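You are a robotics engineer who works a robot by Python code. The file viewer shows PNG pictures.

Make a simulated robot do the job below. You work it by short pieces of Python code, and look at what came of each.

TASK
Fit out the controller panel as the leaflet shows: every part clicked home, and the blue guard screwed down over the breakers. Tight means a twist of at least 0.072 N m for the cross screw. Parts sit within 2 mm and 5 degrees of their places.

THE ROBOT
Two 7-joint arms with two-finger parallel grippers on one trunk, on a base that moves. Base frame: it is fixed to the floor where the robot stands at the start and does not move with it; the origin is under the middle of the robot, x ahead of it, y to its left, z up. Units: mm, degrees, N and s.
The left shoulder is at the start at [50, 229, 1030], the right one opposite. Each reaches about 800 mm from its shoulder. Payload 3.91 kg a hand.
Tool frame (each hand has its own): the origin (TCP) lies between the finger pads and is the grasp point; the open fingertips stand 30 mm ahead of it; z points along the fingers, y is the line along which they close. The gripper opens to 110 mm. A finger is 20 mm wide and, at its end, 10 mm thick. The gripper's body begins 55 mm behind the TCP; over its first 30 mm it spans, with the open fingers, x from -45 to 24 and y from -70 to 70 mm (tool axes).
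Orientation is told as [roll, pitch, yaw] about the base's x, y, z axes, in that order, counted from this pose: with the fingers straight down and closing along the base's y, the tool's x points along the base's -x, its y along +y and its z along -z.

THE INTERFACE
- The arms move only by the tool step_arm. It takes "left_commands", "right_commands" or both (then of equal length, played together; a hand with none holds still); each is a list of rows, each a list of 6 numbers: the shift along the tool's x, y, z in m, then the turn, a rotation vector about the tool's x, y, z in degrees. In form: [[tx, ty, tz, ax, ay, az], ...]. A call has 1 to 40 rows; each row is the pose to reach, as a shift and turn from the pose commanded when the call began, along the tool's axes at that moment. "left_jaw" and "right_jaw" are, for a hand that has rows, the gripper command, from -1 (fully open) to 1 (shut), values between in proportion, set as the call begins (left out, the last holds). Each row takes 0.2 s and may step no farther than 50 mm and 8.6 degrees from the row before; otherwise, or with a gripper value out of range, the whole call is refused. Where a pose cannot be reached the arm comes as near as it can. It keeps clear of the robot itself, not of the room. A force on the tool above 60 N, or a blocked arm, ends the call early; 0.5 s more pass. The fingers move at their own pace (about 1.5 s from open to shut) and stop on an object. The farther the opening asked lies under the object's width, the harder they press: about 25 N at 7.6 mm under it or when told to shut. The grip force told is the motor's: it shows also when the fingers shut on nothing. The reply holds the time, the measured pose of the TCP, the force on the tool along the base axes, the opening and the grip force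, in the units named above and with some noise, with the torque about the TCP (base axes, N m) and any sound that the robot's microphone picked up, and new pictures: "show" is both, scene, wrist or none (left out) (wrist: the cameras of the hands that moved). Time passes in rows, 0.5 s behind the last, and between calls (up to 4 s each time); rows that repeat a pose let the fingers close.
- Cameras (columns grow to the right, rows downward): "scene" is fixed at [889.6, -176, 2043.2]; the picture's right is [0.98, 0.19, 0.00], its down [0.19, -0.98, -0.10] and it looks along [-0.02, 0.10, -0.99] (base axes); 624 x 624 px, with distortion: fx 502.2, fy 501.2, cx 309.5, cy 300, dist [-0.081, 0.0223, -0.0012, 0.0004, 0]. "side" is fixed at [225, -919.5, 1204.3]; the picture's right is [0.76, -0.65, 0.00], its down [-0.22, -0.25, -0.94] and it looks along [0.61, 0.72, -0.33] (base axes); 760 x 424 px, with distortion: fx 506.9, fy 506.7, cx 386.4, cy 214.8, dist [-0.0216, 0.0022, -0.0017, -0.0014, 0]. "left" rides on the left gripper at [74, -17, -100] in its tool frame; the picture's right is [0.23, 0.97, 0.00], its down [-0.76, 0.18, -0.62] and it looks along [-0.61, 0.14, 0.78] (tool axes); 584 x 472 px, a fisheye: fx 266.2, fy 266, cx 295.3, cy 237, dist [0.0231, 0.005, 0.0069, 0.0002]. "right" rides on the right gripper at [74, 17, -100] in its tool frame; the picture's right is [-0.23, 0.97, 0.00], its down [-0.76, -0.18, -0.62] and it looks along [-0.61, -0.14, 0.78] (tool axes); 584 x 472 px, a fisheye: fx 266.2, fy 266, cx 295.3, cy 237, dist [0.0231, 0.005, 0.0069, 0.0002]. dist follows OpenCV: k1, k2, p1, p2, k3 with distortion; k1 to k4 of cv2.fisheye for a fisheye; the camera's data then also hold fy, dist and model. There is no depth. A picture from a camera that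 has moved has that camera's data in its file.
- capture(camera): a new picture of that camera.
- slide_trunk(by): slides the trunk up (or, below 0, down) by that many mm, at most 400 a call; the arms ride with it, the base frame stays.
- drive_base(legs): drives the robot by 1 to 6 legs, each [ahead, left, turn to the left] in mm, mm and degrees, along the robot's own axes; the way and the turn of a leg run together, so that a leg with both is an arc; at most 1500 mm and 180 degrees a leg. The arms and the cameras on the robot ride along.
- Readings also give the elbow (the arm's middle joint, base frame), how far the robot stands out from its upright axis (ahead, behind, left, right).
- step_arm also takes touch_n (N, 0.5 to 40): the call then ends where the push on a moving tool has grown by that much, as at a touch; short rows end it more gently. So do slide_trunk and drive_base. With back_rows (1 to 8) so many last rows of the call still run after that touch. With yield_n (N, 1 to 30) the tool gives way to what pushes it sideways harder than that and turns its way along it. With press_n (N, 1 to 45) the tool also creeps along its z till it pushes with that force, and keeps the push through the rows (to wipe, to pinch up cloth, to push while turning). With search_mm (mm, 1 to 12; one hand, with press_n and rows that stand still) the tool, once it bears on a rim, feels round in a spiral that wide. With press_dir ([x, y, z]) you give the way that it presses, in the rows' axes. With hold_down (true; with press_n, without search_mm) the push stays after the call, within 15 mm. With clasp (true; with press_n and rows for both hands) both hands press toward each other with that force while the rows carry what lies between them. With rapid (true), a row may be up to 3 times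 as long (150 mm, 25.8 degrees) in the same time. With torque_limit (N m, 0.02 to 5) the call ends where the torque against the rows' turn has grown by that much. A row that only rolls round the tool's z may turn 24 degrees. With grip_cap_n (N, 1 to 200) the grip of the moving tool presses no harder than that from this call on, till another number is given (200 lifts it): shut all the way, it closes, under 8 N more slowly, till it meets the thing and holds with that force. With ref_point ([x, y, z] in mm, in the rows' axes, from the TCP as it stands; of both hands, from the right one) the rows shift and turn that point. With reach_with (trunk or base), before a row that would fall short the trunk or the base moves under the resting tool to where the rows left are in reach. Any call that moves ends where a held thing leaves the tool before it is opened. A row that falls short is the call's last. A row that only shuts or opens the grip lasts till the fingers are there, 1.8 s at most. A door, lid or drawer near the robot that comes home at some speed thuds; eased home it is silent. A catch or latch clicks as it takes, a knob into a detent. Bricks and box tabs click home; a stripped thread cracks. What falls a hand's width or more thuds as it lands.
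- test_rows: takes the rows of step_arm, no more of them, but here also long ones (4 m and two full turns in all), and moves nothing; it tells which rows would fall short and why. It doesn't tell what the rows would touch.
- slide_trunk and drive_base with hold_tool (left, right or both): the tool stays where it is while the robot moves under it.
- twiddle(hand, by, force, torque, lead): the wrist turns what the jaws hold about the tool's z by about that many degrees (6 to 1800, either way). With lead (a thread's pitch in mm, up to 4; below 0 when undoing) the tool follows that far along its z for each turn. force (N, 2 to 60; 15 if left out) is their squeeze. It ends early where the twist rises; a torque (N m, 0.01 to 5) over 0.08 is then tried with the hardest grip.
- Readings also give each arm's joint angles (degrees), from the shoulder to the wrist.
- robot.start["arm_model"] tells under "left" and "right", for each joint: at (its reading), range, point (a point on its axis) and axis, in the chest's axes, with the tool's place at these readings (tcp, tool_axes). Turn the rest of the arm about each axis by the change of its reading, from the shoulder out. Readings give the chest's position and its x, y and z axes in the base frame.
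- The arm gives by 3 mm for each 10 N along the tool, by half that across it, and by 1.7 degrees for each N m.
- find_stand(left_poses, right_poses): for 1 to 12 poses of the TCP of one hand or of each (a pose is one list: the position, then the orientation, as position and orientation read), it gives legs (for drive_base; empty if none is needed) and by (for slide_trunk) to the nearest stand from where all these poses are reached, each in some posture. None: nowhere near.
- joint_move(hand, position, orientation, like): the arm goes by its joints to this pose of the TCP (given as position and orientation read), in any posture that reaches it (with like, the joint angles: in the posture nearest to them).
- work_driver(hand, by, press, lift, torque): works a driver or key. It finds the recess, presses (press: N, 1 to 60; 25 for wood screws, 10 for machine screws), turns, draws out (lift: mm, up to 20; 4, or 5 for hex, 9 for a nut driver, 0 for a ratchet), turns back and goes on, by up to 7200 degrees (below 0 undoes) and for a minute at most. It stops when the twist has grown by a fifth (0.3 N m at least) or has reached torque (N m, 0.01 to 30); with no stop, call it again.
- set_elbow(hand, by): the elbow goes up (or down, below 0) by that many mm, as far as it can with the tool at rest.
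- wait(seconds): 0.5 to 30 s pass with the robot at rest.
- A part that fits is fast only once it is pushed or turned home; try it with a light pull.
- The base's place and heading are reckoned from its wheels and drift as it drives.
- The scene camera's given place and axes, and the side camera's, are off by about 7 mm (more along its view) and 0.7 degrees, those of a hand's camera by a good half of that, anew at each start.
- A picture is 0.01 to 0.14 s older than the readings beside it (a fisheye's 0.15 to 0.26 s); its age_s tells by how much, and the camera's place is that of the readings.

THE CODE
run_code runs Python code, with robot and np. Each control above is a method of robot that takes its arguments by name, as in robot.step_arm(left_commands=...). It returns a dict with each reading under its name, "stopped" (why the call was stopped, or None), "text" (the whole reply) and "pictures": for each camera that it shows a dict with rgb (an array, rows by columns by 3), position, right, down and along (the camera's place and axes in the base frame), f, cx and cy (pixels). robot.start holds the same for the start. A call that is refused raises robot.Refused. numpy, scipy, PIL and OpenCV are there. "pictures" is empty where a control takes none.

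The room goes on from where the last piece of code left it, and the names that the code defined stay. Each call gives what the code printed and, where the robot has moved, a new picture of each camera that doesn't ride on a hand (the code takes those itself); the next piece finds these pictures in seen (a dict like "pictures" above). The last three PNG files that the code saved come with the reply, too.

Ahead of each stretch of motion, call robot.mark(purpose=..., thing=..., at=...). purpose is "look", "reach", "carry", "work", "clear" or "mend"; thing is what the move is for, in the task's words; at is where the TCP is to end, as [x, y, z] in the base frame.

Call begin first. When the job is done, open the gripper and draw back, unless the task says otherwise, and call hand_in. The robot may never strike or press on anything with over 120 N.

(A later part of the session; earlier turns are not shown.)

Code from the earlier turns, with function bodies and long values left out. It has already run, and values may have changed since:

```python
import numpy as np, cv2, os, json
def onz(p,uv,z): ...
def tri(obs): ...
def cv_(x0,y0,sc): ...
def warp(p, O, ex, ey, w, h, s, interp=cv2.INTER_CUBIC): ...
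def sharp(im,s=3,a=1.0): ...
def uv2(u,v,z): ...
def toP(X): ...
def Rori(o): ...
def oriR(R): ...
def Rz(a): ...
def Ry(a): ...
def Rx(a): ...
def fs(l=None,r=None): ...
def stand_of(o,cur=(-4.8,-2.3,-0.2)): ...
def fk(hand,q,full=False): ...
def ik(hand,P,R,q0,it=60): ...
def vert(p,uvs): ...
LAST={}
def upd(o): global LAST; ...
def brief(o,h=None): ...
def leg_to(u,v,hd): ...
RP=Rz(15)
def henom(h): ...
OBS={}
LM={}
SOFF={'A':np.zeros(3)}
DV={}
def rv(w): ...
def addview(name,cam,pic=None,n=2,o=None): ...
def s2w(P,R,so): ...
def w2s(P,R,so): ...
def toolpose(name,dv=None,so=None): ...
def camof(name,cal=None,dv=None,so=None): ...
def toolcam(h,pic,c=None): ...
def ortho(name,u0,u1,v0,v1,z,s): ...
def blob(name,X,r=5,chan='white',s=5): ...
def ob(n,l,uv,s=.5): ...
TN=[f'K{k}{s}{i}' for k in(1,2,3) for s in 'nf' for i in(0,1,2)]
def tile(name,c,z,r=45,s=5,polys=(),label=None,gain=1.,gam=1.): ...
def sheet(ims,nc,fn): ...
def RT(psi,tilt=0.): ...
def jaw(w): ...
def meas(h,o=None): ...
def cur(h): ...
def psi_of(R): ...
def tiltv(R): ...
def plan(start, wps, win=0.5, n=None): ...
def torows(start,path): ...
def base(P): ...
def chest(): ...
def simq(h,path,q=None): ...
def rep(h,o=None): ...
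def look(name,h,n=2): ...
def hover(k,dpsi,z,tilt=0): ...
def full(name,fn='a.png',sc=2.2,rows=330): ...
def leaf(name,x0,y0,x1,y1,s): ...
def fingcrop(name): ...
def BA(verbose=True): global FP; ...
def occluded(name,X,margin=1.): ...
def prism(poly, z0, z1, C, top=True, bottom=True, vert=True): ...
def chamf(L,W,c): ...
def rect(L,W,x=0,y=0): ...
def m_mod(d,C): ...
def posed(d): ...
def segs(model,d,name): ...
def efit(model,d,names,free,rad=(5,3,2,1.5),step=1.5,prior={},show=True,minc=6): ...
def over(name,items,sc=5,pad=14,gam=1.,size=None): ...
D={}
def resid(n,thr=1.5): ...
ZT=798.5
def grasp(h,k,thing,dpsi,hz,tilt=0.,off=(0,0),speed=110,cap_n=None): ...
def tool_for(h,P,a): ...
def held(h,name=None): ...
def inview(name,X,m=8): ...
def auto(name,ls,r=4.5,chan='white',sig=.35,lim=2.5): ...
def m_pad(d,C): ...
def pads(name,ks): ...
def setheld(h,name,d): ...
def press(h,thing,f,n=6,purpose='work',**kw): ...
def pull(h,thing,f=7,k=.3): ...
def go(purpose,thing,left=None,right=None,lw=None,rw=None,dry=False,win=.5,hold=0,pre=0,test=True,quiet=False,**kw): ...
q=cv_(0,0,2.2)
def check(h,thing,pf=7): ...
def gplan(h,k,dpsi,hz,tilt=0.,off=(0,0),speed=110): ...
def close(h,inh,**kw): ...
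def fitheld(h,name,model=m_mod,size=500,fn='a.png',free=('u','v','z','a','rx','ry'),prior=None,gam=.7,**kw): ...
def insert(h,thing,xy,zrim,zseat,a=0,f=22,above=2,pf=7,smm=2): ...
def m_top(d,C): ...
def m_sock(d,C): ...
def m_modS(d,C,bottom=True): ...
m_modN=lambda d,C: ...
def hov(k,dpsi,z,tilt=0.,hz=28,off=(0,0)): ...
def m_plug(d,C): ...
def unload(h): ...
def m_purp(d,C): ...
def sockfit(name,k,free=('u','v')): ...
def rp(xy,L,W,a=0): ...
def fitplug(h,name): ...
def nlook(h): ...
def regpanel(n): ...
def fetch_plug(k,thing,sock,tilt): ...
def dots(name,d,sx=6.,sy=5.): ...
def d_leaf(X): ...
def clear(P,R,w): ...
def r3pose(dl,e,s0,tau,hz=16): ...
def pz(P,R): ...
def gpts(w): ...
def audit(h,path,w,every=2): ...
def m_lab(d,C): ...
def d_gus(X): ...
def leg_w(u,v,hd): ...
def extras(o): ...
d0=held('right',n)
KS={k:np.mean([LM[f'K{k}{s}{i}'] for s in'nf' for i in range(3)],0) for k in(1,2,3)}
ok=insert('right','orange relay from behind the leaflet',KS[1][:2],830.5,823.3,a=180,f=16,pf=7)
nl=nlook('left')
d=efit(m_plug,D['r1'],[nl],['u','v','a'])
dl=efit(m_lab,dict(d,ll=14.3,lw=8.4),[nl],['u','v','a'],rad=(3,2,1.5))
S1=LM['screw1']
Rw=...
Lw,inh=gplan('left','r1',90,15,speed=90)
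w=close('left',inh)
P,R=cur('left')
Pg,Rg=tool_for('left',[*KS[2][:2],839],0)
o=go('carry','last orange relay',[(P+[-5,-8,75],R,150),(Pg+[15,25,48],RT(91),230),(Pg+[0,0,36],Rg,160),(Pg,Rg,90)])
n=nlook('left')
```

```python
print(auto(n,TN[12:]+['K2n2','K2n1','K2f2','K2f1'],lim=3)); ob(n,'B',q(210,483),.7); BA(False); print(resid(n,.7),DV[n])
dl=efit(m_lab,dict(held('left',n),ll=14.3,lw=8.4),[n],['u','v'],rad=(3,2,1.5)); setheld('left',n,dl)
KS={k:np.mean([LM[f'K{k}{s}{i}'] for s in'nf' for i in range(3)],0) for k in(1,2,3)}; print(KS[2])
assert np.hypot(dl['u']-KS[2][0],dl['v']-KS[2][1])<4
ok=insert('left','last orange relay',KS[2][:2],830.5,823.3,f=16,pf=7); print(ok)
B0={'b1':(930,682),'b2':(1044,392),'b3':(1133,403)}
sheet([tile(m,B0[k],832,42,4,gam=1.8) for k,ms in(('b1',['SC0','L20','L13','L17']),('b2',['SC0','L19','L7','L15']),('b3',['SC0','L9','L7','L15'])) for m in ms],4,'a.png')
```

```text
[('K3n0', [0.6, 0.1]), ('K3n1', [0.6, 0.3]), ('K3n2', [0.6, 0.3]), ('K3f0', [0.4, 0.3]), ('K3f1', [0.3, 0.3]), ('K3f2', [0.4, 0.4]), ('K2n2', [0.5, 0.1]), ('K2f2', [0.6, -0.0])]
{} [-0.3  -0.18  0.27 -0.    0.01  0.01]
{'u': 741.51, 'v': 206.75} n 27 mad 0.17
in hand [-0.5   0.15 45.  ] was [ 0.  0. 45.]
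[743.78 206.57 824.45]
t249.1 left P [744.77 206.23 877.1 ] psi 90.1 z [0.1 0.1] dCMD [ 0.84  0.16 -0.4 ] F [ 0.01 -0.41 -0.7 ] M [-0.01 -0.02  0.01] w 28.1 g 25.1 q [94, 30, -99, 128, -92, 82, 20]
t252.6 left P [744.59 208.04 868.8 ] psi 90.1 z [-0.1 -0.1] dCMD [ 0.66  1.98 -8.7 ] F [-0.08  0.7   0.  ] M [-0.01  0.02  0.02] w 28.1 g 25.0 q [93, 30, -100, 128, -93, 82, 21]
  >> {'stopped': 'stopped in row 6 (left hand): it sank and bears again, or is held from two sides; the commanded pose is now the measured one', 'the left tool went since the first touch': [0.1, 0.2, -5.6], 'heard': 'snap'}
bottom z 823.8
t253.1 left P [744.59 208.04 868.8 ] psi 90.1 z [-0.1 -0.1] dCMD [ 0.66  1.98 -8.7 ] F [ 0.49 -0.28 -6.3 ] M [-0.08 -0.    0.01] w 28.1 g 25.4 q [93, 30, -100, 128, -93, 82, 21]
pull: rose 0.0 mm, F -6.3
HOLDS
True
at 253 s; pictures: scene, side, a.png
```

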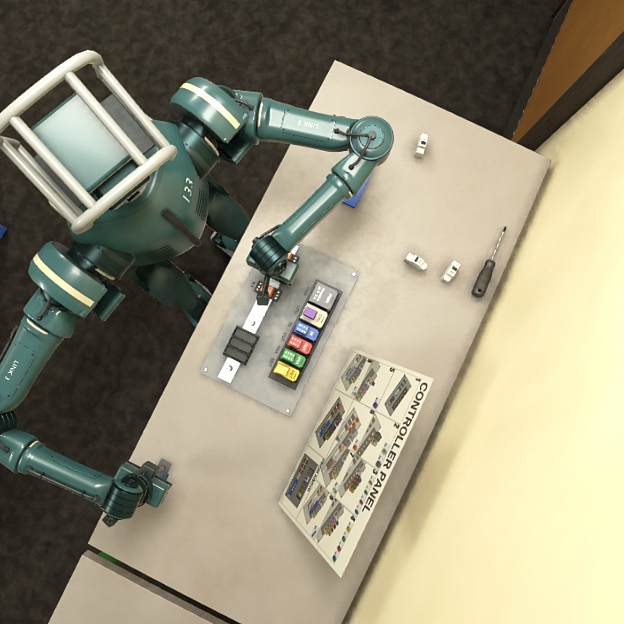

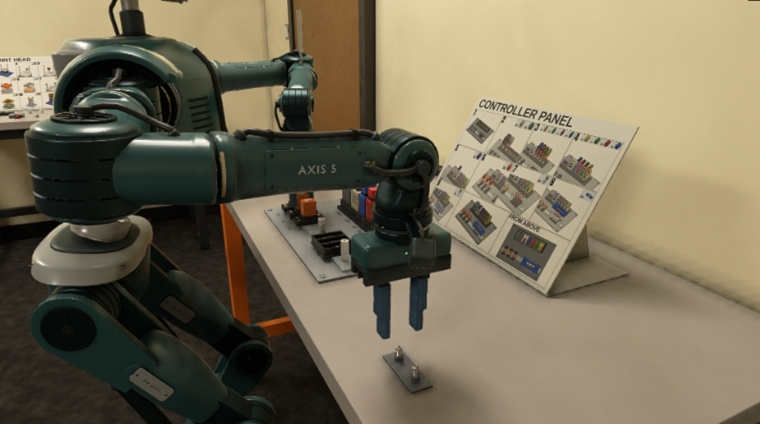

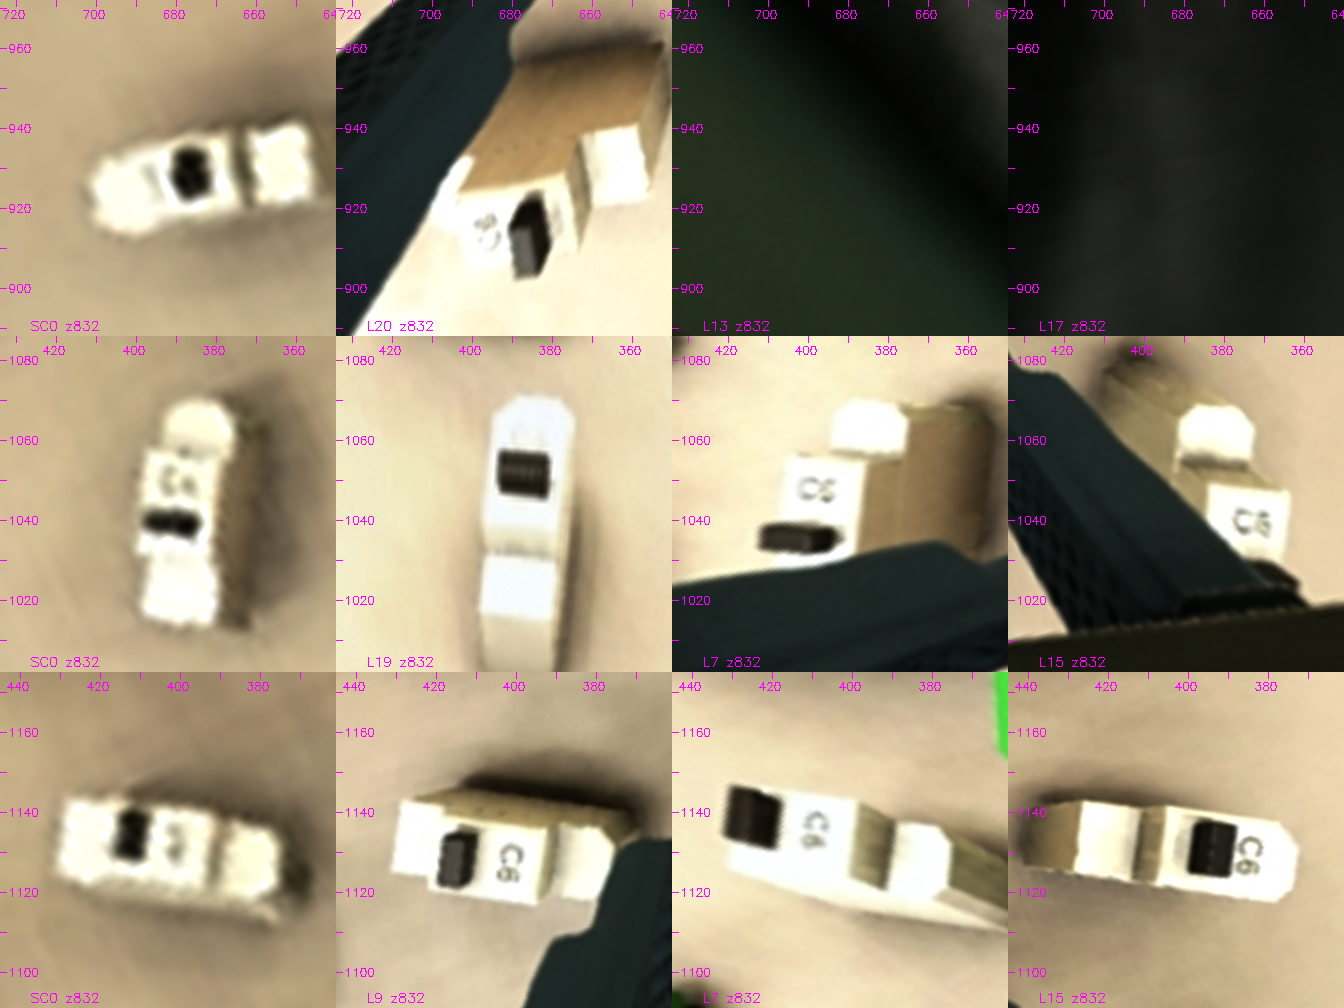

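```python
def boxhit(C,X,lo,hi):
    Dv=X-C; t1=(np.array(lo)-C)/Dv; t2=(np.array(hi)-C)/Dv; a,b=np.minimum(t1,t2).max(),np.maximum(t1,t2).min(); return a<b and a<.995
def m_brk(d,C,bottom=True):
    L,W,c,H,N,NH=d['L'],d['W'],d['c'],d['H'],d['N'],d['NH']; poly=chamf(L,W,c)
    S=[s for s in prism(poly,0,H,C,bottom=bottom) if not(abs(s[0][2]-H)<.01 and abs(s[1][2]-H)<.01 and abs(s[0][0]-s[1][0])>30)]
    for y in(-W/2,W/2): S+=[(np.array([-L/2,y,H]),np.array([-N/2,y,H])),(np.array([N/2,y,H]),np.array([L/2-c,y,H]))]
    S+=prism(rect(N,W),H,NH,C,bottom=False)
    lev=prism(rect(d['vl'],d['vw'],d['vx']),NH,d['VH'],C,top=False,bottom=True)
    r=rect(d['vl'],d['vw'],d['vx'])
    for i in range(4):
        a,b=r[i],r[(i+1)%4]
        if np.array([b[1]-a[1],a[0]-b[0]])@(C[:2]-a)<0: lev.append((np.r_[a,d['VH']],np.r_[b,d['VH']]))
    nose=([-N/2+.3,-W/2+.3,H],[N/2-.3,W/2-.3,NH-.3]); lv=([d['vx']-d['vl']/2-1,-d['vw']/2-1,NH],[d['vx']+d['vl']/2+1,d['vw']/2+1,d['VH']+1])
    return [s for s in S if not boxhit(C,(s[0]+s[1])/2,*nose) and not boxhit(C,(s[0]+s[1])/2,*lv)]+lev
BR=dict(L=54,W=18,c=4,H=34,N=26,NH=46,vl=6,vw=12,vx=-6,VH=53,z=ZT)
D['b3']=efit(m_brk,dict(BR,u=1130,v=401.5,a=-97),['L9','L7','L15','SC0'],['u','v','a','L','W','H','N','NH','vl','vw','vx','VH'],rad=(3,2,1.5),prior=dict(L=2,W=1,H=2,N=2,NH=2,vl=2,vw=2,vx=2,VH=3))
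BR.update({k:D['b3'][k] for k in BR})
D['b2']=efit(m_brk,dict(BR,u=1043,v=386,a=-7),['L19','L7','L15','SC0'],['u','v','a'],rad=(3,2,1.5))
D['b1']=efit(m_brk,dict(BR,u=927,v=674,a=100),['L20','L2','SC0'],['u','v','a'],rad=(4,2,1.5))
def m_bays(d,C):
    r=rect(d['L'],d['W']); return [(np.r_[r[i],0],np.r_[r[(i+1)%4],0]) for i in range(4)]
BB=efit(m_bays,dict(u=744.3,v=9.5,z=829.4,a=0,L=60.5,W=74.4),['R7','L10','L8','L12','L14','L16','L18','R4'],['u','v','z','a','L','W'],rad=(2.5,2,1.5),minc=4)
sheet([over(m,[(m_brk,D[k])],size=330,pad=8,gam=1.5) for k,ms in(('b3',['L9','L7','L15']),('b2',['L19','L7']),('b1',['L20'])) for m in ms]+[over(m,[(m_bays,BB)],size=330,gam=.5,pad=8) for m in('R7','L10')],4,'a.png')
print(LM['post1'],LM['post2'])
```

```text
{'u': 1130.0, 'v': 401.54, 'a': -98.29, 'L': 54.51, 'W': 18.36, 'H': 35.3, 'N': 23.38, 'NH': 44.13, 'vl': 2.88, 'vw': 11.37, 'vx': -5.88, 'VH': 56.97} n 273 mad 0.27
{'u': 1042.31, 'v': 386.15, 'a': -6.4} n 164 mad 0.40
{'u': 929.34, 'v': 673.65, 'a': 97.96} n 117 mad 0.38
{'u': 744.52, 'v': 9.54, 'z': 829.65, 'a': 0.19, 'L': 60.28, 'W': 73.92} n 636 mad 0.19
[744.29  71.42 850.56] [744.56 -52.36 850.44]
at 253 s; pictures: a.png
```

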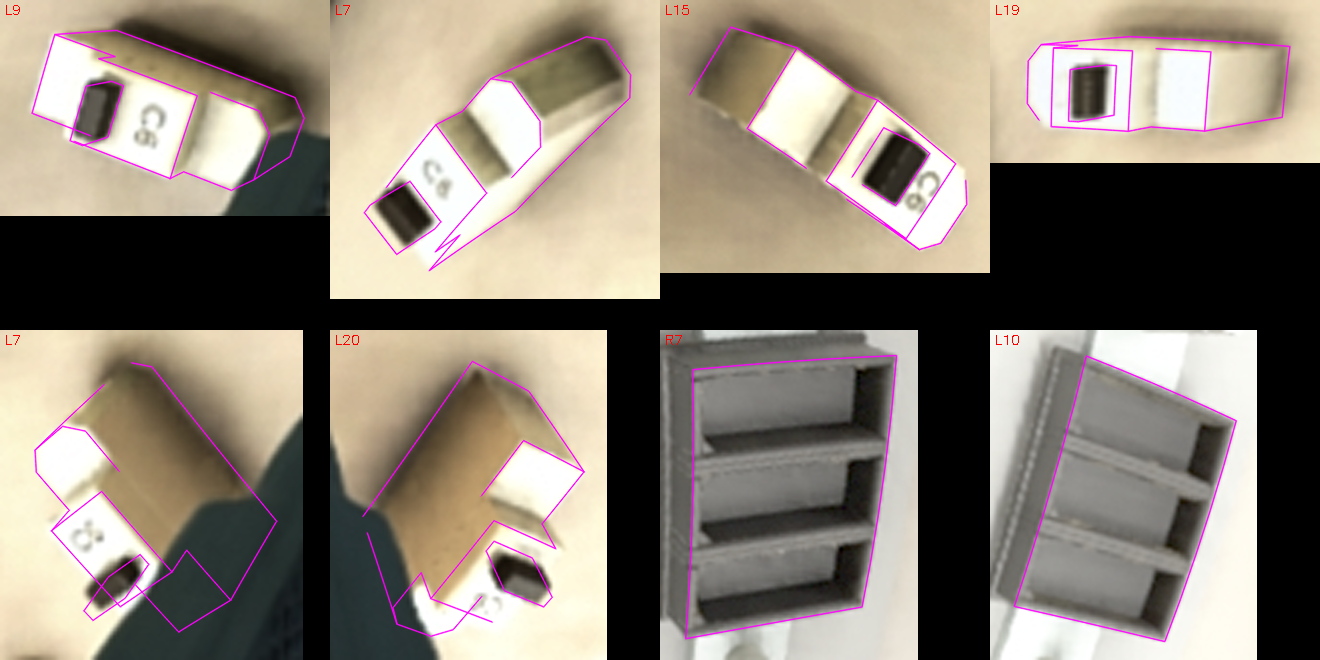

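```python
BR.update(L=54,W=18,H=34.5,N=24.5,NH=45,vl=5,vw=11.5,vx=-6,VH=54)
_mb=m_brk
def m_brk(d,C,bottom=True): return [s for s in _mb(d,C,bottom) if not(abs(s[0][1])<d['vw']/2+.01 and abs(s[1][1])<d['vw']/2+.01 and min(s[0][2],s[1][2])>d['NH']-.01)]
for k in('b1','b2','b3'): D[k].update(BR)
BBAY=[np.array([744.5,9.5+24.8*i]) for i in(1,0,-1)]
P,R=unload('left'); Ph,Rh=hov('b2',90,897,hz=18)
o=go('reach','white breaker',[(P+[0,0,60],R,130),(np.array([900,310,945]),RT(87),230),(Ph+[-15,-8,25],Rh,230),(Ph,Rh,100)],lw=72,pre=2)
n=nlook('left'); d=efit(m_brk,D['b2'],[n],['u','v','a']); efit(m_brk,d,[n,'L7','L19'],['u','v','a','L','W','H','N','NH'],rad=(2,1.5))
full(n,'b.png'); sheet([over(n,[(m_brk,d)],size=500,gam=1.5)],1,'a.png')
```

```text
t257.8 left P [1040.77  385.67  898.7 ] psi 83.8 z [0.03 0.3 ] dCMD [-1.55 -0.48  1.7 ] F [ 0.59 -0.67  0.5 ] M [0.01 0.01 0.  ] w 72.3 g 0.0 q [93, 44, -95, 73, -87, 88, -56]
L22 dis [ 0.39 -1.05 -1.35  0.06  0.03  0.22]
{'u': 1042.84, 'v': 386.71, 'a': -6.23} n 107 mad 0.34
{'u': 1042.49, 'v': 386.65, 'a': -6.53, 'L': 54.4, 'W': 17.91, 'H': 33.46, 'N': 25.84, 'NH': 45.07} n 216 mad 0.24
at 258 s; pictures: scene, side, b.png, a.png
```

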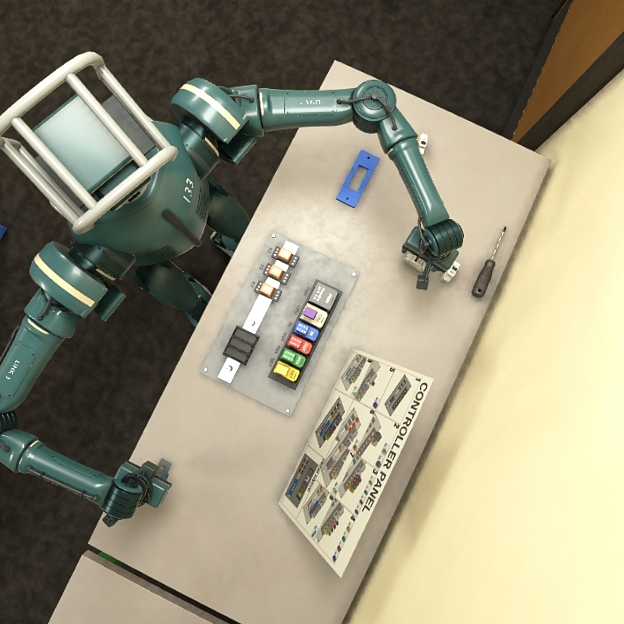

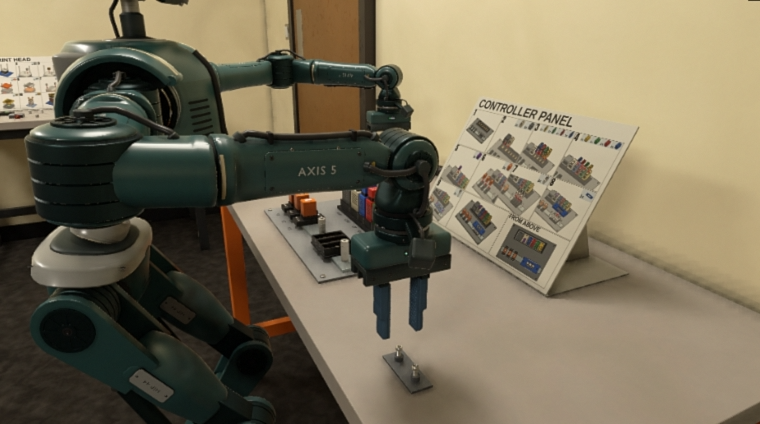

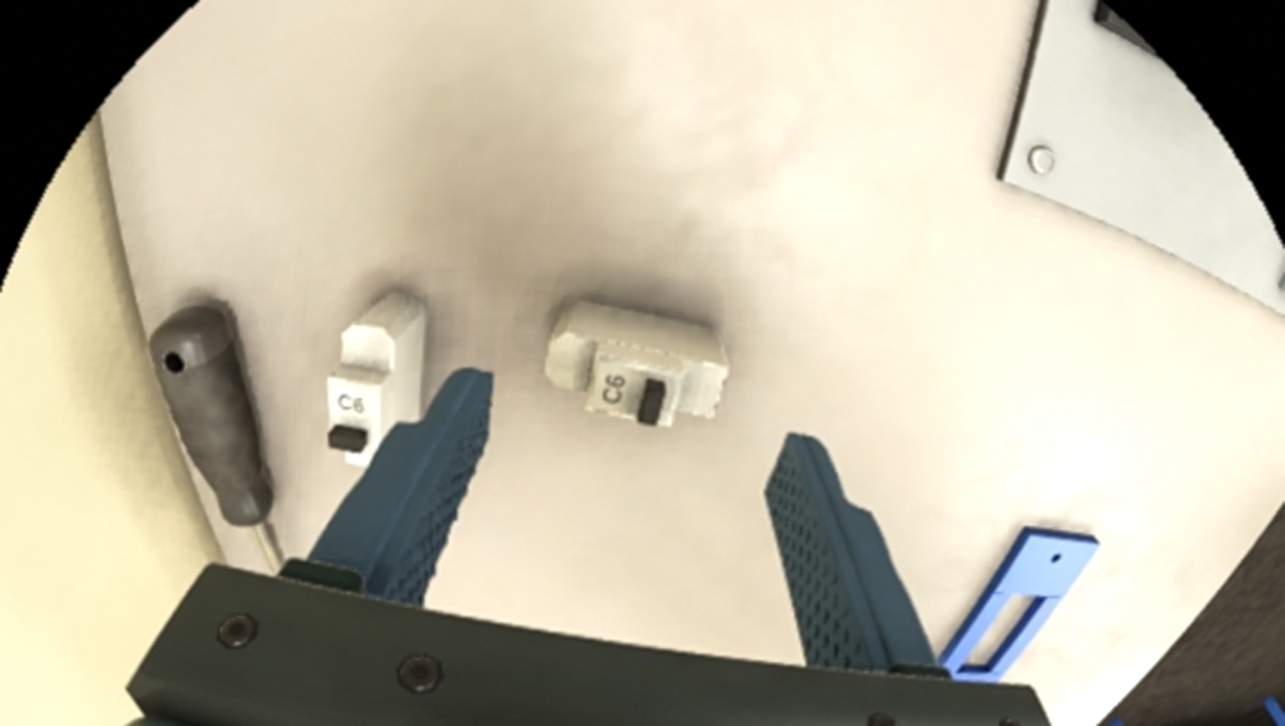

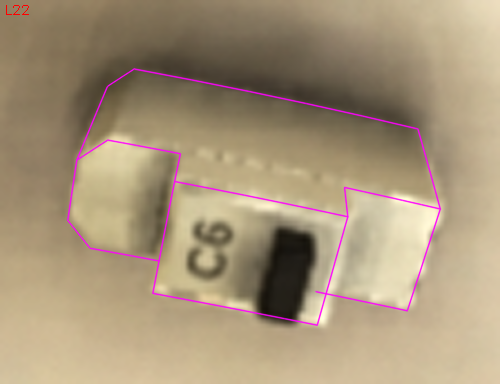

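```python
BR.update(H=34,N=26,NH=45)
for k in('b1','b2','b3'): D[k].update(BR)
D['b2']=efit(m_brk,dict(d,**BR),[n],['u','v','a'],rad=(2,1.5))
def take_brk(k,bay,tilt,dpsi=90,via=None):
    off=(0,-8*np.tan(np.radians(tilt)))
    Lw,inh=gplan('left',k,dpsi,18.5+abs(np.sin(np.radians(tilt)))*6,tilt,off=off,speed=90)
    o=go('reach','white breaker',Lw,win=.4); w=close('left',inh); assert 51<w<56
    P,R=cur('left'); Pg,Rg=tool_for('left',[*BBAY[bay],838],0); a=D[k]['a']+dpsi
    o=go('carry','white breaker',[(P+[-15,-10,80],R,160)]+(via or [])+[(Pg+[12,15,62],RT(90+(a-90)*.05,tilt),230),(Pg+[0,0,42],Rg,160),(Pg,Rg,90)])
    n=nlook('left'); g=auto(n,['post2','C','D'],3,'dark',.3,lim=2.5); OBS.pop((n,'C'),None); OBS.pop((n,'D'),None); print(g)
    full(n,'b.png'); return n
n=take_brk('b2',0,0,via=[(np.array([900,260,965]),RT(86),230)])
```

```text
{'u': 1042.5, 'v': 386.74, 'a': -6.3} n 107 mad 0.27
t259.1 left P [1041.65  387.77  846.8 ] psi 83.9 z [ 0.2  -0.02] dCMD [-0.85  1.02 -0.2 ] F [-0.04 -0.22 -0.6 ] M [ 0.01  0.   -0.04] w 72.3 g 0.1 q [88, 44, -98, 72, -88, 81, -56]
t260.3 left P [1041.58  387.64  846.9 ] psi 83.4 z [ 0.2  -0.02] dCMD [-0.92  0.9  -0.1 ] F [0.67 0.59 0.4 ] M [-0.01 -0.01  0.01] w 53.1 g 24.7 q [88, 44, -98, 72, -88, 81, -56]
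t264.3 left P [744.07  35.76 885.9 ] psi 89.6 z [ 0.2 -0.1] dCMD [-0.43  1.46 -0.6 ] F [-0.01  0.41 -0.7 ] M [-0.01 -0.01 -0.01] w 53.1 g 25.1 q [95, -2, -97, 96, -86, 82, 19]
L23 dis [ 0.06 -1.27  0.68  0.07 -0.08  0.21]
[('post2', [-0.0, -1.4]), ('C', [-1.5, -1.1])]
at 264 s; pictures: scene, side, b.png
```

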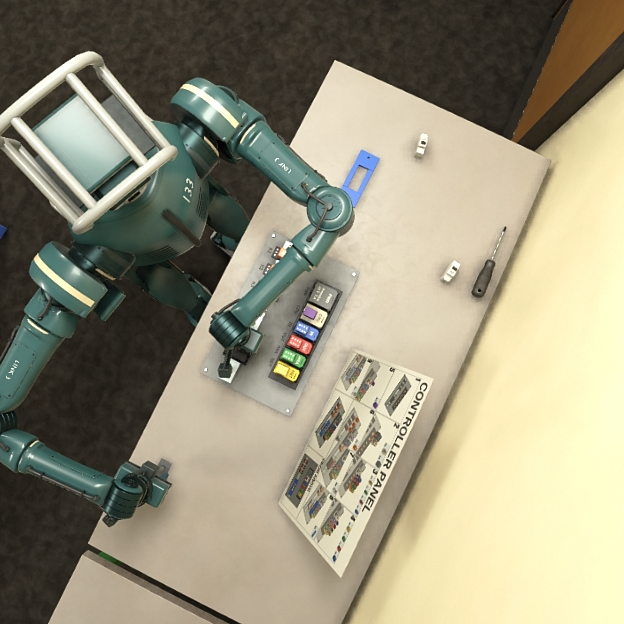

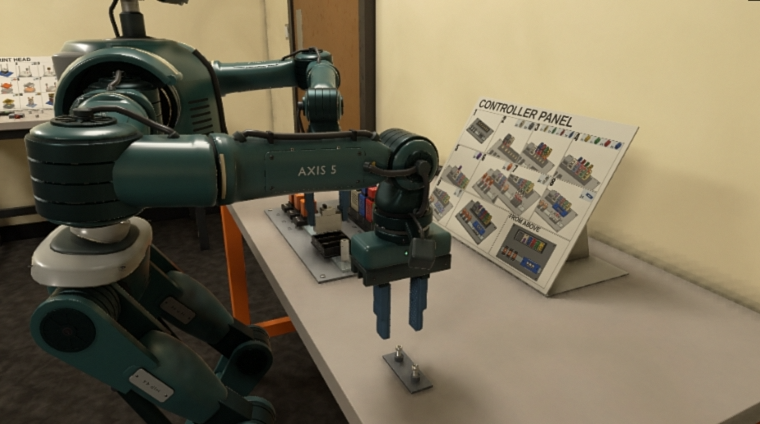

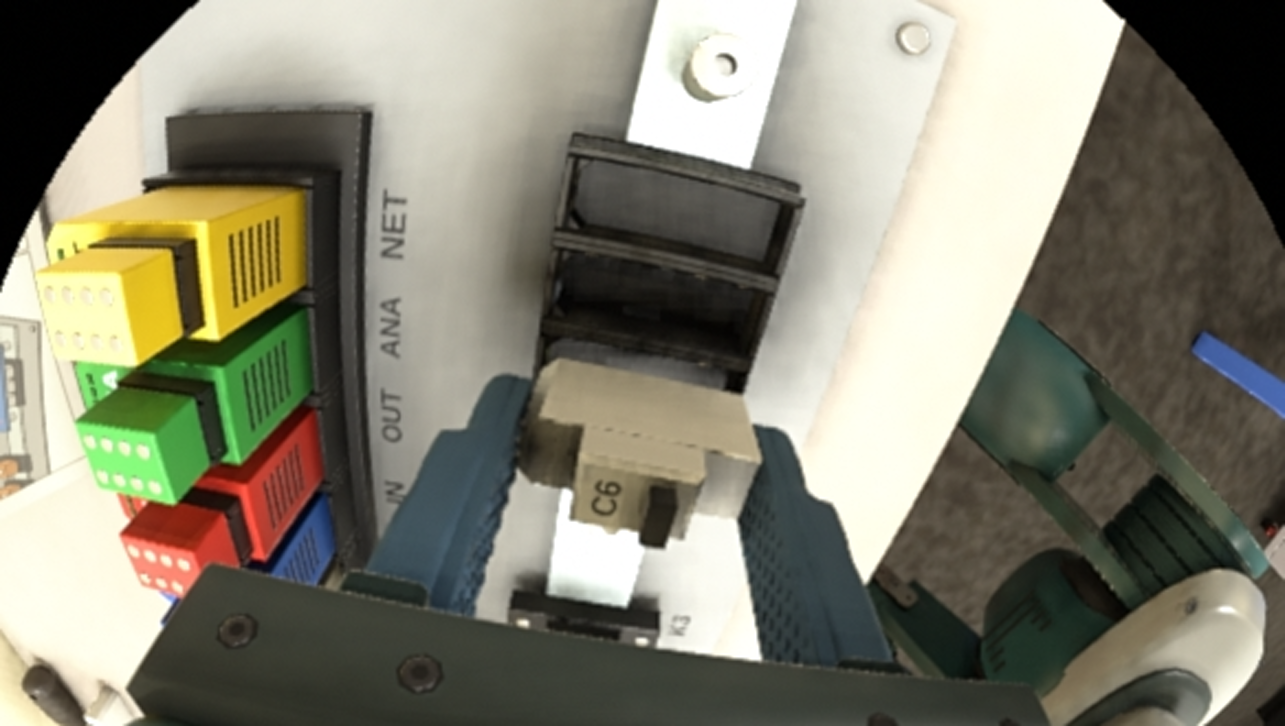

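```python
for l,x_ in dict(post2=(726,65),C=(914,37)).items(): ob(n,l,q(*x_),.4)
auto(n,['K3n2','K3f2'],lim=2.5); BA(False); print(resid(n,.6),DV[n])
def brk_view(n):
    d=efit(m_brk,held('left',n),[n],['u','v'],rad=(3,2,1.5)); setheld('left',n,d)
    sheet([tile(n,(744,0),829.6,48,7,[rp(b,60.3,24.3) for b in BBAY]+[rp(b,54,18) for b in BBAY],gam=.55),over(n,[(m_brk,d)],size=500)],2,'a.png'); return d
d=brk_view(n)
```

```text
{} [-0.37  0.28  0.12  0.01  0.02 -0.03]
{'u': 744.09, 'v': 36.4} n 153 mad 0.33
in hand [-0.37  0.18 48.5 ] was [ 0.   0.  48.5]
at 264 s; pictures: a.png
```

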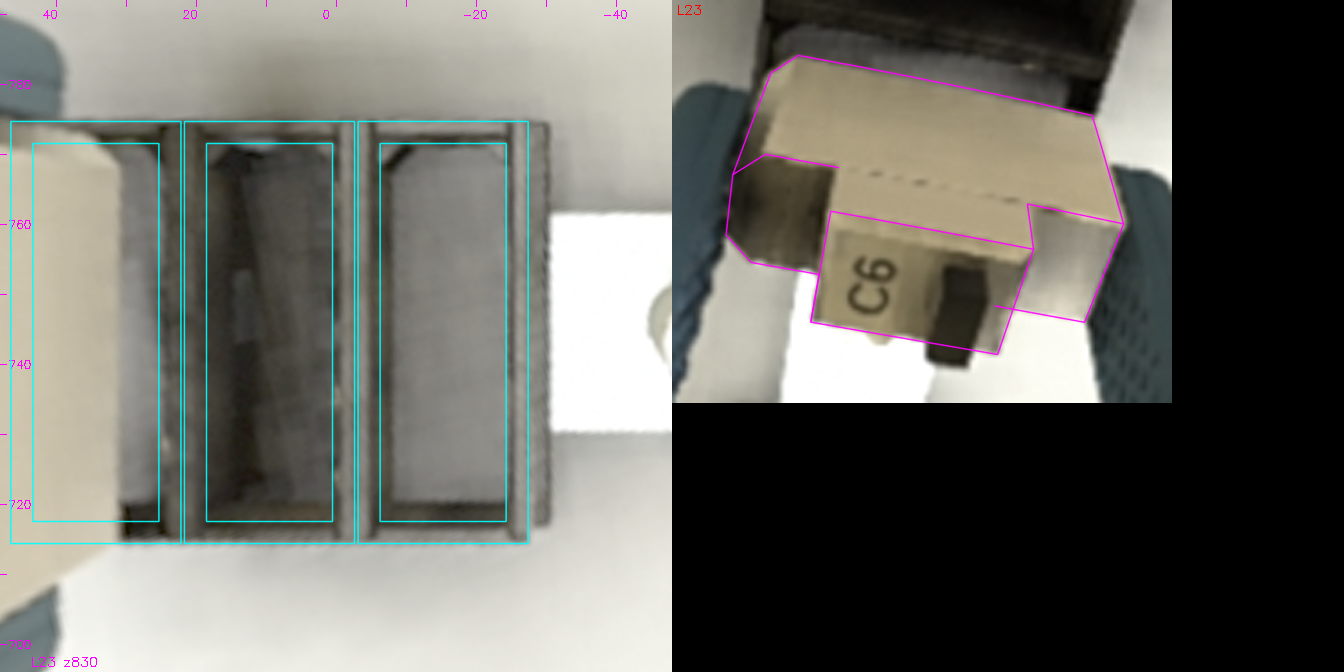

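```python
ok=insert('left','white breaker',BBAY[0],829.6,816,f=20,pf=7); zb=held('left')['z']; print(ok,zb)
assert LAST['left_wrist_force'][2]<-3.5 and zb<820
P,R=unload('left'); Ph,Rh=hov('b1',90,897,hz=18)
o=go('reach','white breaker',[(P+[0,0,60],R,130),(Ph+[-15,-40,28],RT(182),230),(Ph,Rh,110)],lw=72,pre=2)
n=nlook('left'); d=efit(m_brk,D['b1'],[n],['u','v','a'],rad=(5,3,2,1.5))
sheet([over(n,[(m_brk,d)],size=500,gam=1.5,pad=25)],1,'a.png')
```

```text
t265.0 left P [744.08  32.44 881.3 ] psi 90.0 z [0.2 0. ] dCMD [-0.59 -1.5   1.2 ] F [-0.43 -0.32 -0.7 ] M [ 0.   -0.01  0.01] w 53.1 g 25.4 q [95, -2, -98, 95, -86, 82, 19]
t268.5 left P [744.58  35.99 862.8 ] psi 90.2 z [0.3 0.2] dCMD [ -0.09   2.05 -17.3 ] F [ 0.33  0.3  -0.1 ] M [-0.09 -0.04  0.02] w 53.1 g 24.9 q [93, -2, -99, 95, -88, 81, 20]
  >> {'stopped': 'stopped in row 6 (left hand): it sank and bears again, or is held from two sides; the commanded pose is now the measured one', 'the left tool went since the first touch': [0.1, 0.2, -8.7], 'heard': 'snap'}
bottom z 814.3
t269.0 left P [744.58  35.99 862.8 ] psi 90.2 z [0.3 0.2] dCMD [ -0.09   2.05 -17.3 ] F [ 0.1  -0.39 -4.5 ] M [-0.08 -0.03  0.02] w 53.1 g 25.1 q [93, -2, -99, 95, -88, 81, 20]
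pull: rose 0.0 mm, F -4.5
HOLDS
True 814.3026395360916
t274.6 left P [931.48 672.27 900.6 ] psi -172.2 z [-0.13  0.18] dCMD [ 2.14 -1.38  3.6 ] F [-0.77 -0.21  0.1 ] M [ 0.02  0.03 -0.04] w 72.3 g 0.2 q [95, 86, -95, 85, -90, 90, 19]
L24 dis [-1.66  0.3   0.29  0.04  0.03  0.2 ]
{'u': 926.86, 'v': 673.85, 'a': 100.26} n 100 mad 0.19
at 275 s; pictures: scene, side, a.png
```

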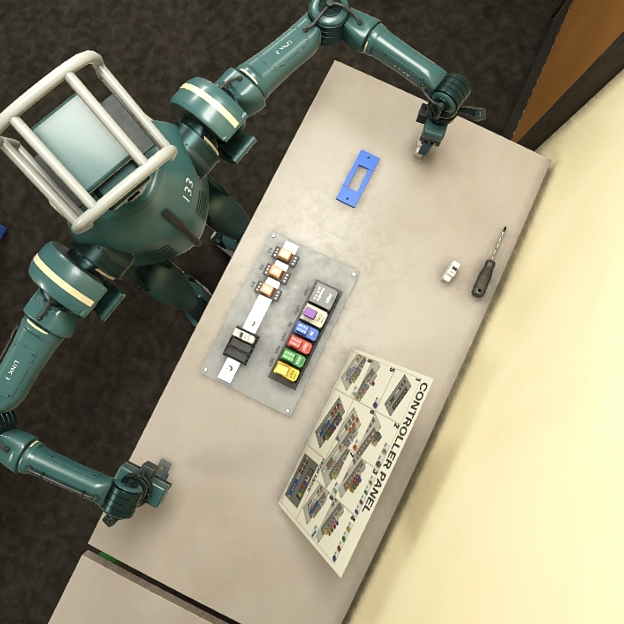

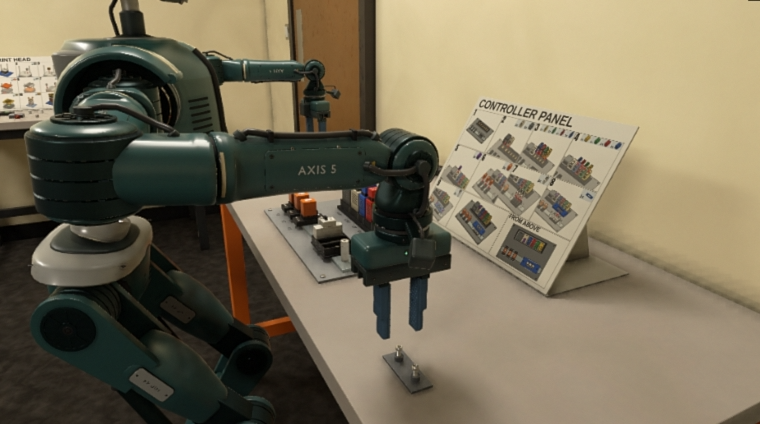

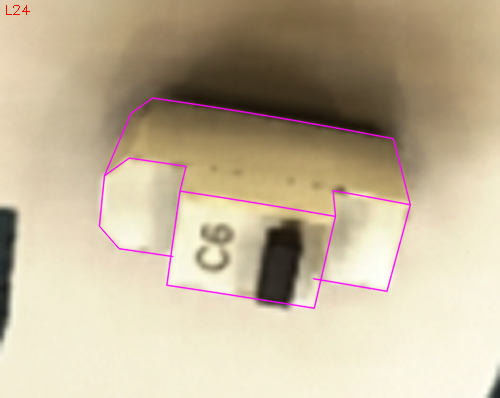

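```python
D['b1']=d
n=take_brk('b1',1,0)
print(auto(n,['C'],5,'white',.5,lim=3)); BA(False); print(resid(n,.6),DV[n])
d=brk_view(n)
```

```text
t275.9 left P [926.63 673.77 846.  ] psi -169.8 z [0. 0.] dCMD [-0.23 -0.08 -1.  ] F [ 0.15 -0.17 -0.9 ] M [ 0.01  0.01 -0.03] w 72.3 g 0.1 q [89, 86, -98, 85, -89, 80, 21]
t277.0 left P [926.7  673.89 846.1 ] psi -169.8 z [0. 0.] dCMD [-0.15  0.04 -0.9 ] F [-0.68  0.23  0.3 ] M [ 0.01 -0.01  0.01] w 53.2 g 25.3 q [89, 86, -98, 85, -89, 80, 21]
t281.9 left P [743.51  10.14 885.  ] psi 89.9 z [ 0.4 -0.1] dCMD [-0.99  0.64 -1.5 ] F [ 0.3   0.81 -1.5 ] M [-0.01  0.02 -0.04] w 53.2 g 24.6 q [91, -6, -94, 90, -89, 86, 18]
L25 dis [ 0.41 -1.19 -0.86  0.   -0.14  0.19]
[('post2', [0.2, 1.4])]
[('C', [1.0, 0.7])]
{'C': [0.5, 0.8]} [-0.14 -0.87  0.06 -0.    0.02 -0.02]
{'u': 744.01, 'v': 8.8} n 152 mad 0.29
in hand [-0.16  0.25 48.5 ] was [ 0.   0.  48.5]
at 282 s; pictures: scene, side, b.png, a.png
```

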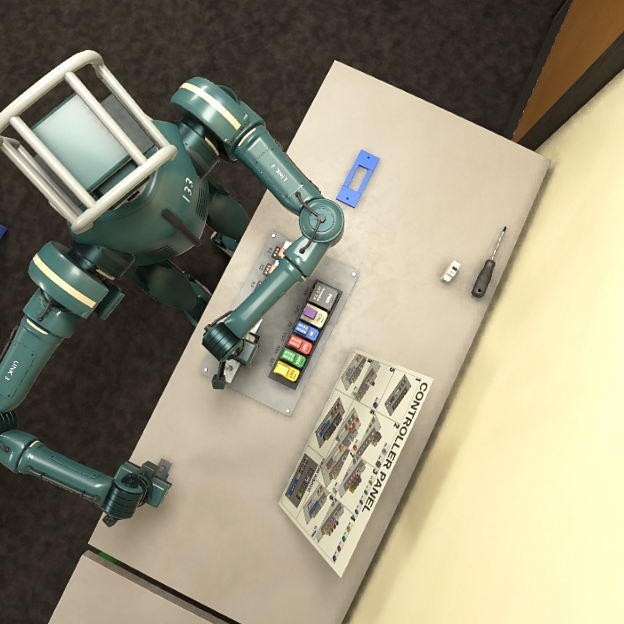

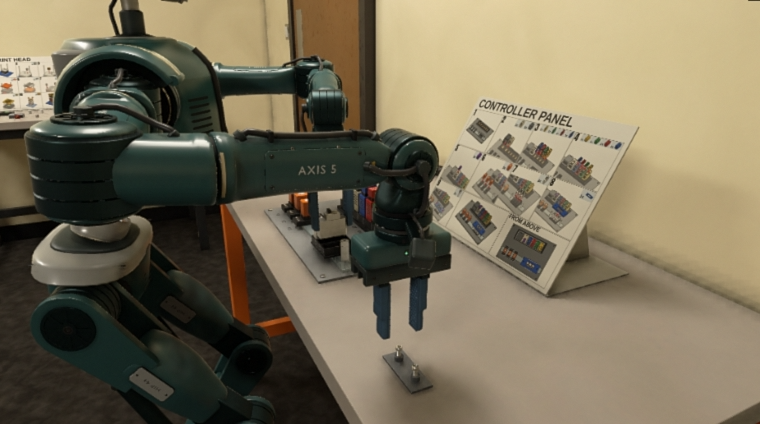

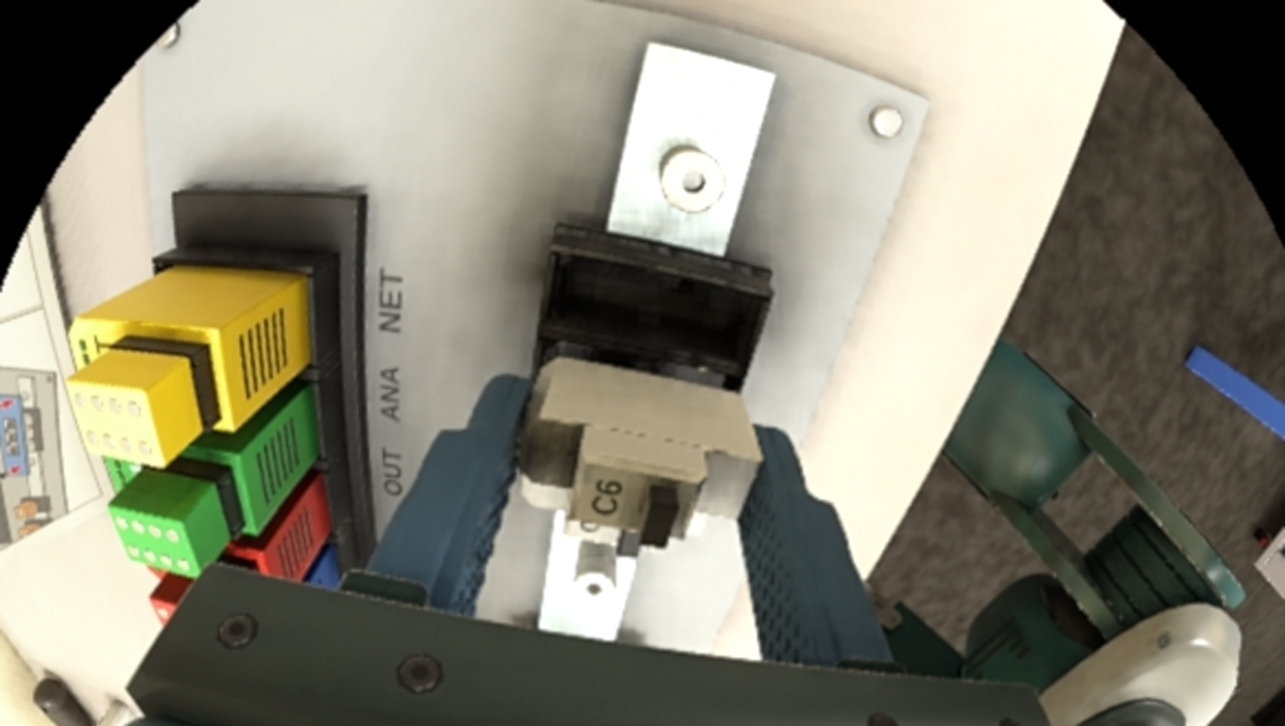

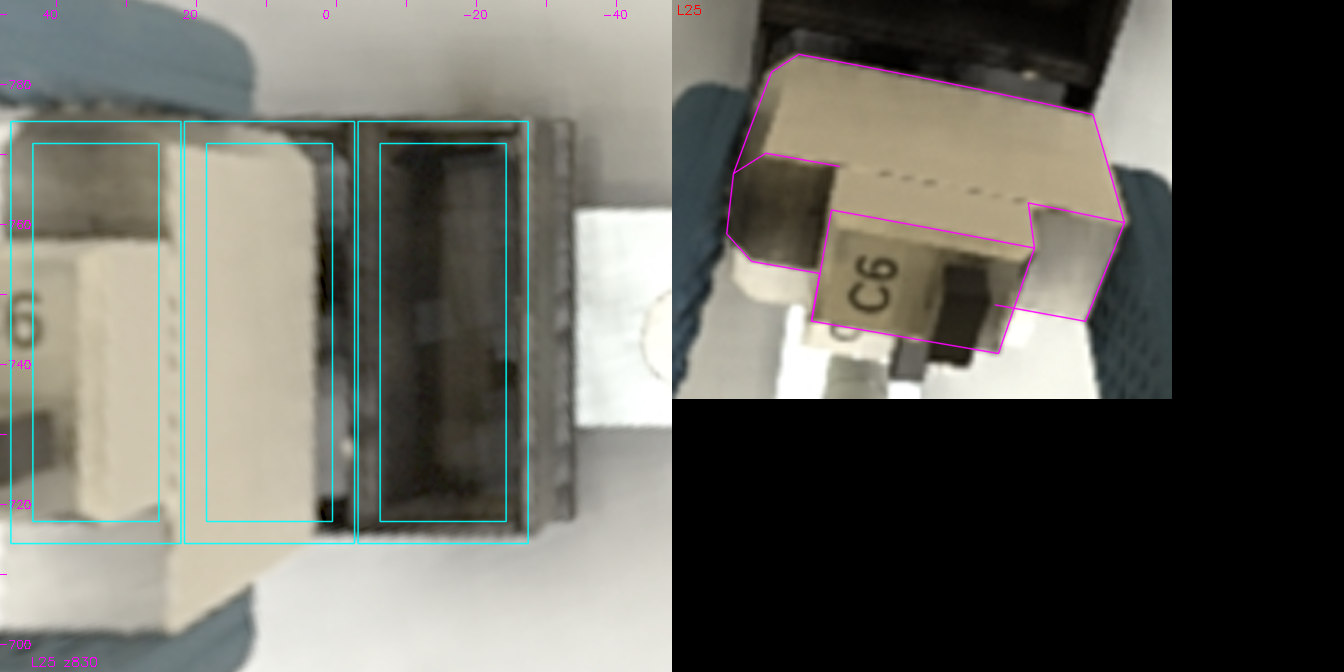

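```python
for l,x_ in dict(post2=(693,180),post1=(594,588),C=(885,121)).items(): ob(n,l,q(*x_),.4)
BA(False); print(resid(n,.6),DV[n]); d=brk_view(n)
ok=insert('left','white breaker',BBAY[1],829.6,815,f=20,pf=7); zb=held('left')['z']; print(ok,zb)
assert LAST['left_wrist_force'][2]<-3.5 and zb<818
P,R=unload('left'); D['b3']=efit(m_brk,D['b3'],['L22','L9','L15'],['u','v','a'],rad=(3,2,1.5))
T3=-18; off3=(0,-8*np.tan(np.radians(T3))); Ph,Rh=hov('b3',90,895,T3,hz=20.4,off=off3)
Lw=[(P+[0,0,75],R,140),(np.array([880,240,965]),RT(45,-9),230),(Ph-Rh[:,2]*25+[-15,-10,0],RT(-4,T3),230),(Ph,Rh,110)]
G3=hov('b3',90,847.5,T3,hz=20.4,off=off3)
paths=go(None,None,Lw+[(*G3,100)],dry=True,pre=2); audit('left',paths['left'],72,4)
```

```text
{} [-0.89 -0.04  0.74 -0.02  0.03  0.  ]
{'u': 742.98, 'v': 9.9} n 153 mad 0.27
in hand [-0.17  0.27 48.5 ] was [-0.16  0.25 48.5 ]
t282.8 left P [745.51  10.12 879.5 ] psi 89.9 z [-0.2  0. ] dCMD [ 0.74  0.79 -0.6 ] F [-0.82 -0.01 -0.2 ] M [ 0.   -0.01 -0.04] w 53.2 g 25.3 q [90, -6, -94, 89, -89, 86, 17]
t285.9 left P [744.35  11.37 863.3 ] psi 89.9 z [-0.1  0.1] dCMD [ -0.42   2.03 -16.8 ] F [ 0.37 -0.21  0.6 ] M [ 0.01 -0.07 -0.04] w 53.2 g 24.8 q [89, -6, -96, 89, -91, 84, 17]
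  >> {'stopped': 'stopped in row 6 (left hand): it sank and bears again, or is held from two sides; the commanded pose is now the measured one', 'the left tool went since the first touch': [-0.3, 0.5, -11.4], 'heard': 'snap'}
bottom z 814.8
t286.6 left P [744.5  11.2 863.4] psi 89.9 z [-0.2  0.3] dCMD [ -0.28   1.87 -16.7 ] F [-1.75  1.91 -7.2 ] M [ 0.05  0.01 -0.03] w 53.2 g 24.9 q [89, -6, -96, 89, -90, 84, 17]
pull: rose 0.1 mm, F -7.2
HOLDS
True 814.905136278918
{'u': 1130.14, 'v': 402.16, 'a': -98.28} n 192 mad 0.30
24 rows; every row is in reach
left q end [  85.   42.  -93.   63.  -99.   66. -153.] elbow [ 805.  557. 1068.] err 0.0009
3 [91, -6, -94, 89, -89, 86, 17] 0.0 [ 817.  301. 1096.] {'umax': 802.6, 'leaf': 208.0, 'gus': 113.3, 'zmin': 855.5} forearm 273
7 [97, 7, -89, 98, -84, 94, -1] 0.0 [ 833.  370. 1129.] {'umax': 847.3, 'leaf': 193.9, 'gus': 182.1, 'zmin': 916.8} forearm 284
11 [99, 33, -90, 107, -88, 98, -48] 0.0 [ 823.  509. 1132.] {'umax': 930.4, 'leaf': 150.5, 'gus': 344.2, 'zmin': 929.8} forearm 249
15 [96, 47, -92, 95, -100, 87, -104] 0.0 [ 794.  577. 1113.] {'umax': 1038.8, 'leaf': 163.9, 'gus': 471.4, 'zmin': 904.6} forearm 223
19 [90, 47, -93, 72, -99, 72, -148] 0.0 [ 796.  576. 1090.] {'umax': 1132.1, 'leaf': 220.8, 'gus': 548.3, 'zmin': 863.7} forearm 248
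23 [85, 42, -93, 63, -99, 66, -153] 0.0 [ 805.  557. 1068.] {'umax': 1151.4, 'leaf': 223.4, 'gus': 548.5, 'zmin': 815.9} forearm 240
at 287 s; pictures: scene, side, a.png
```

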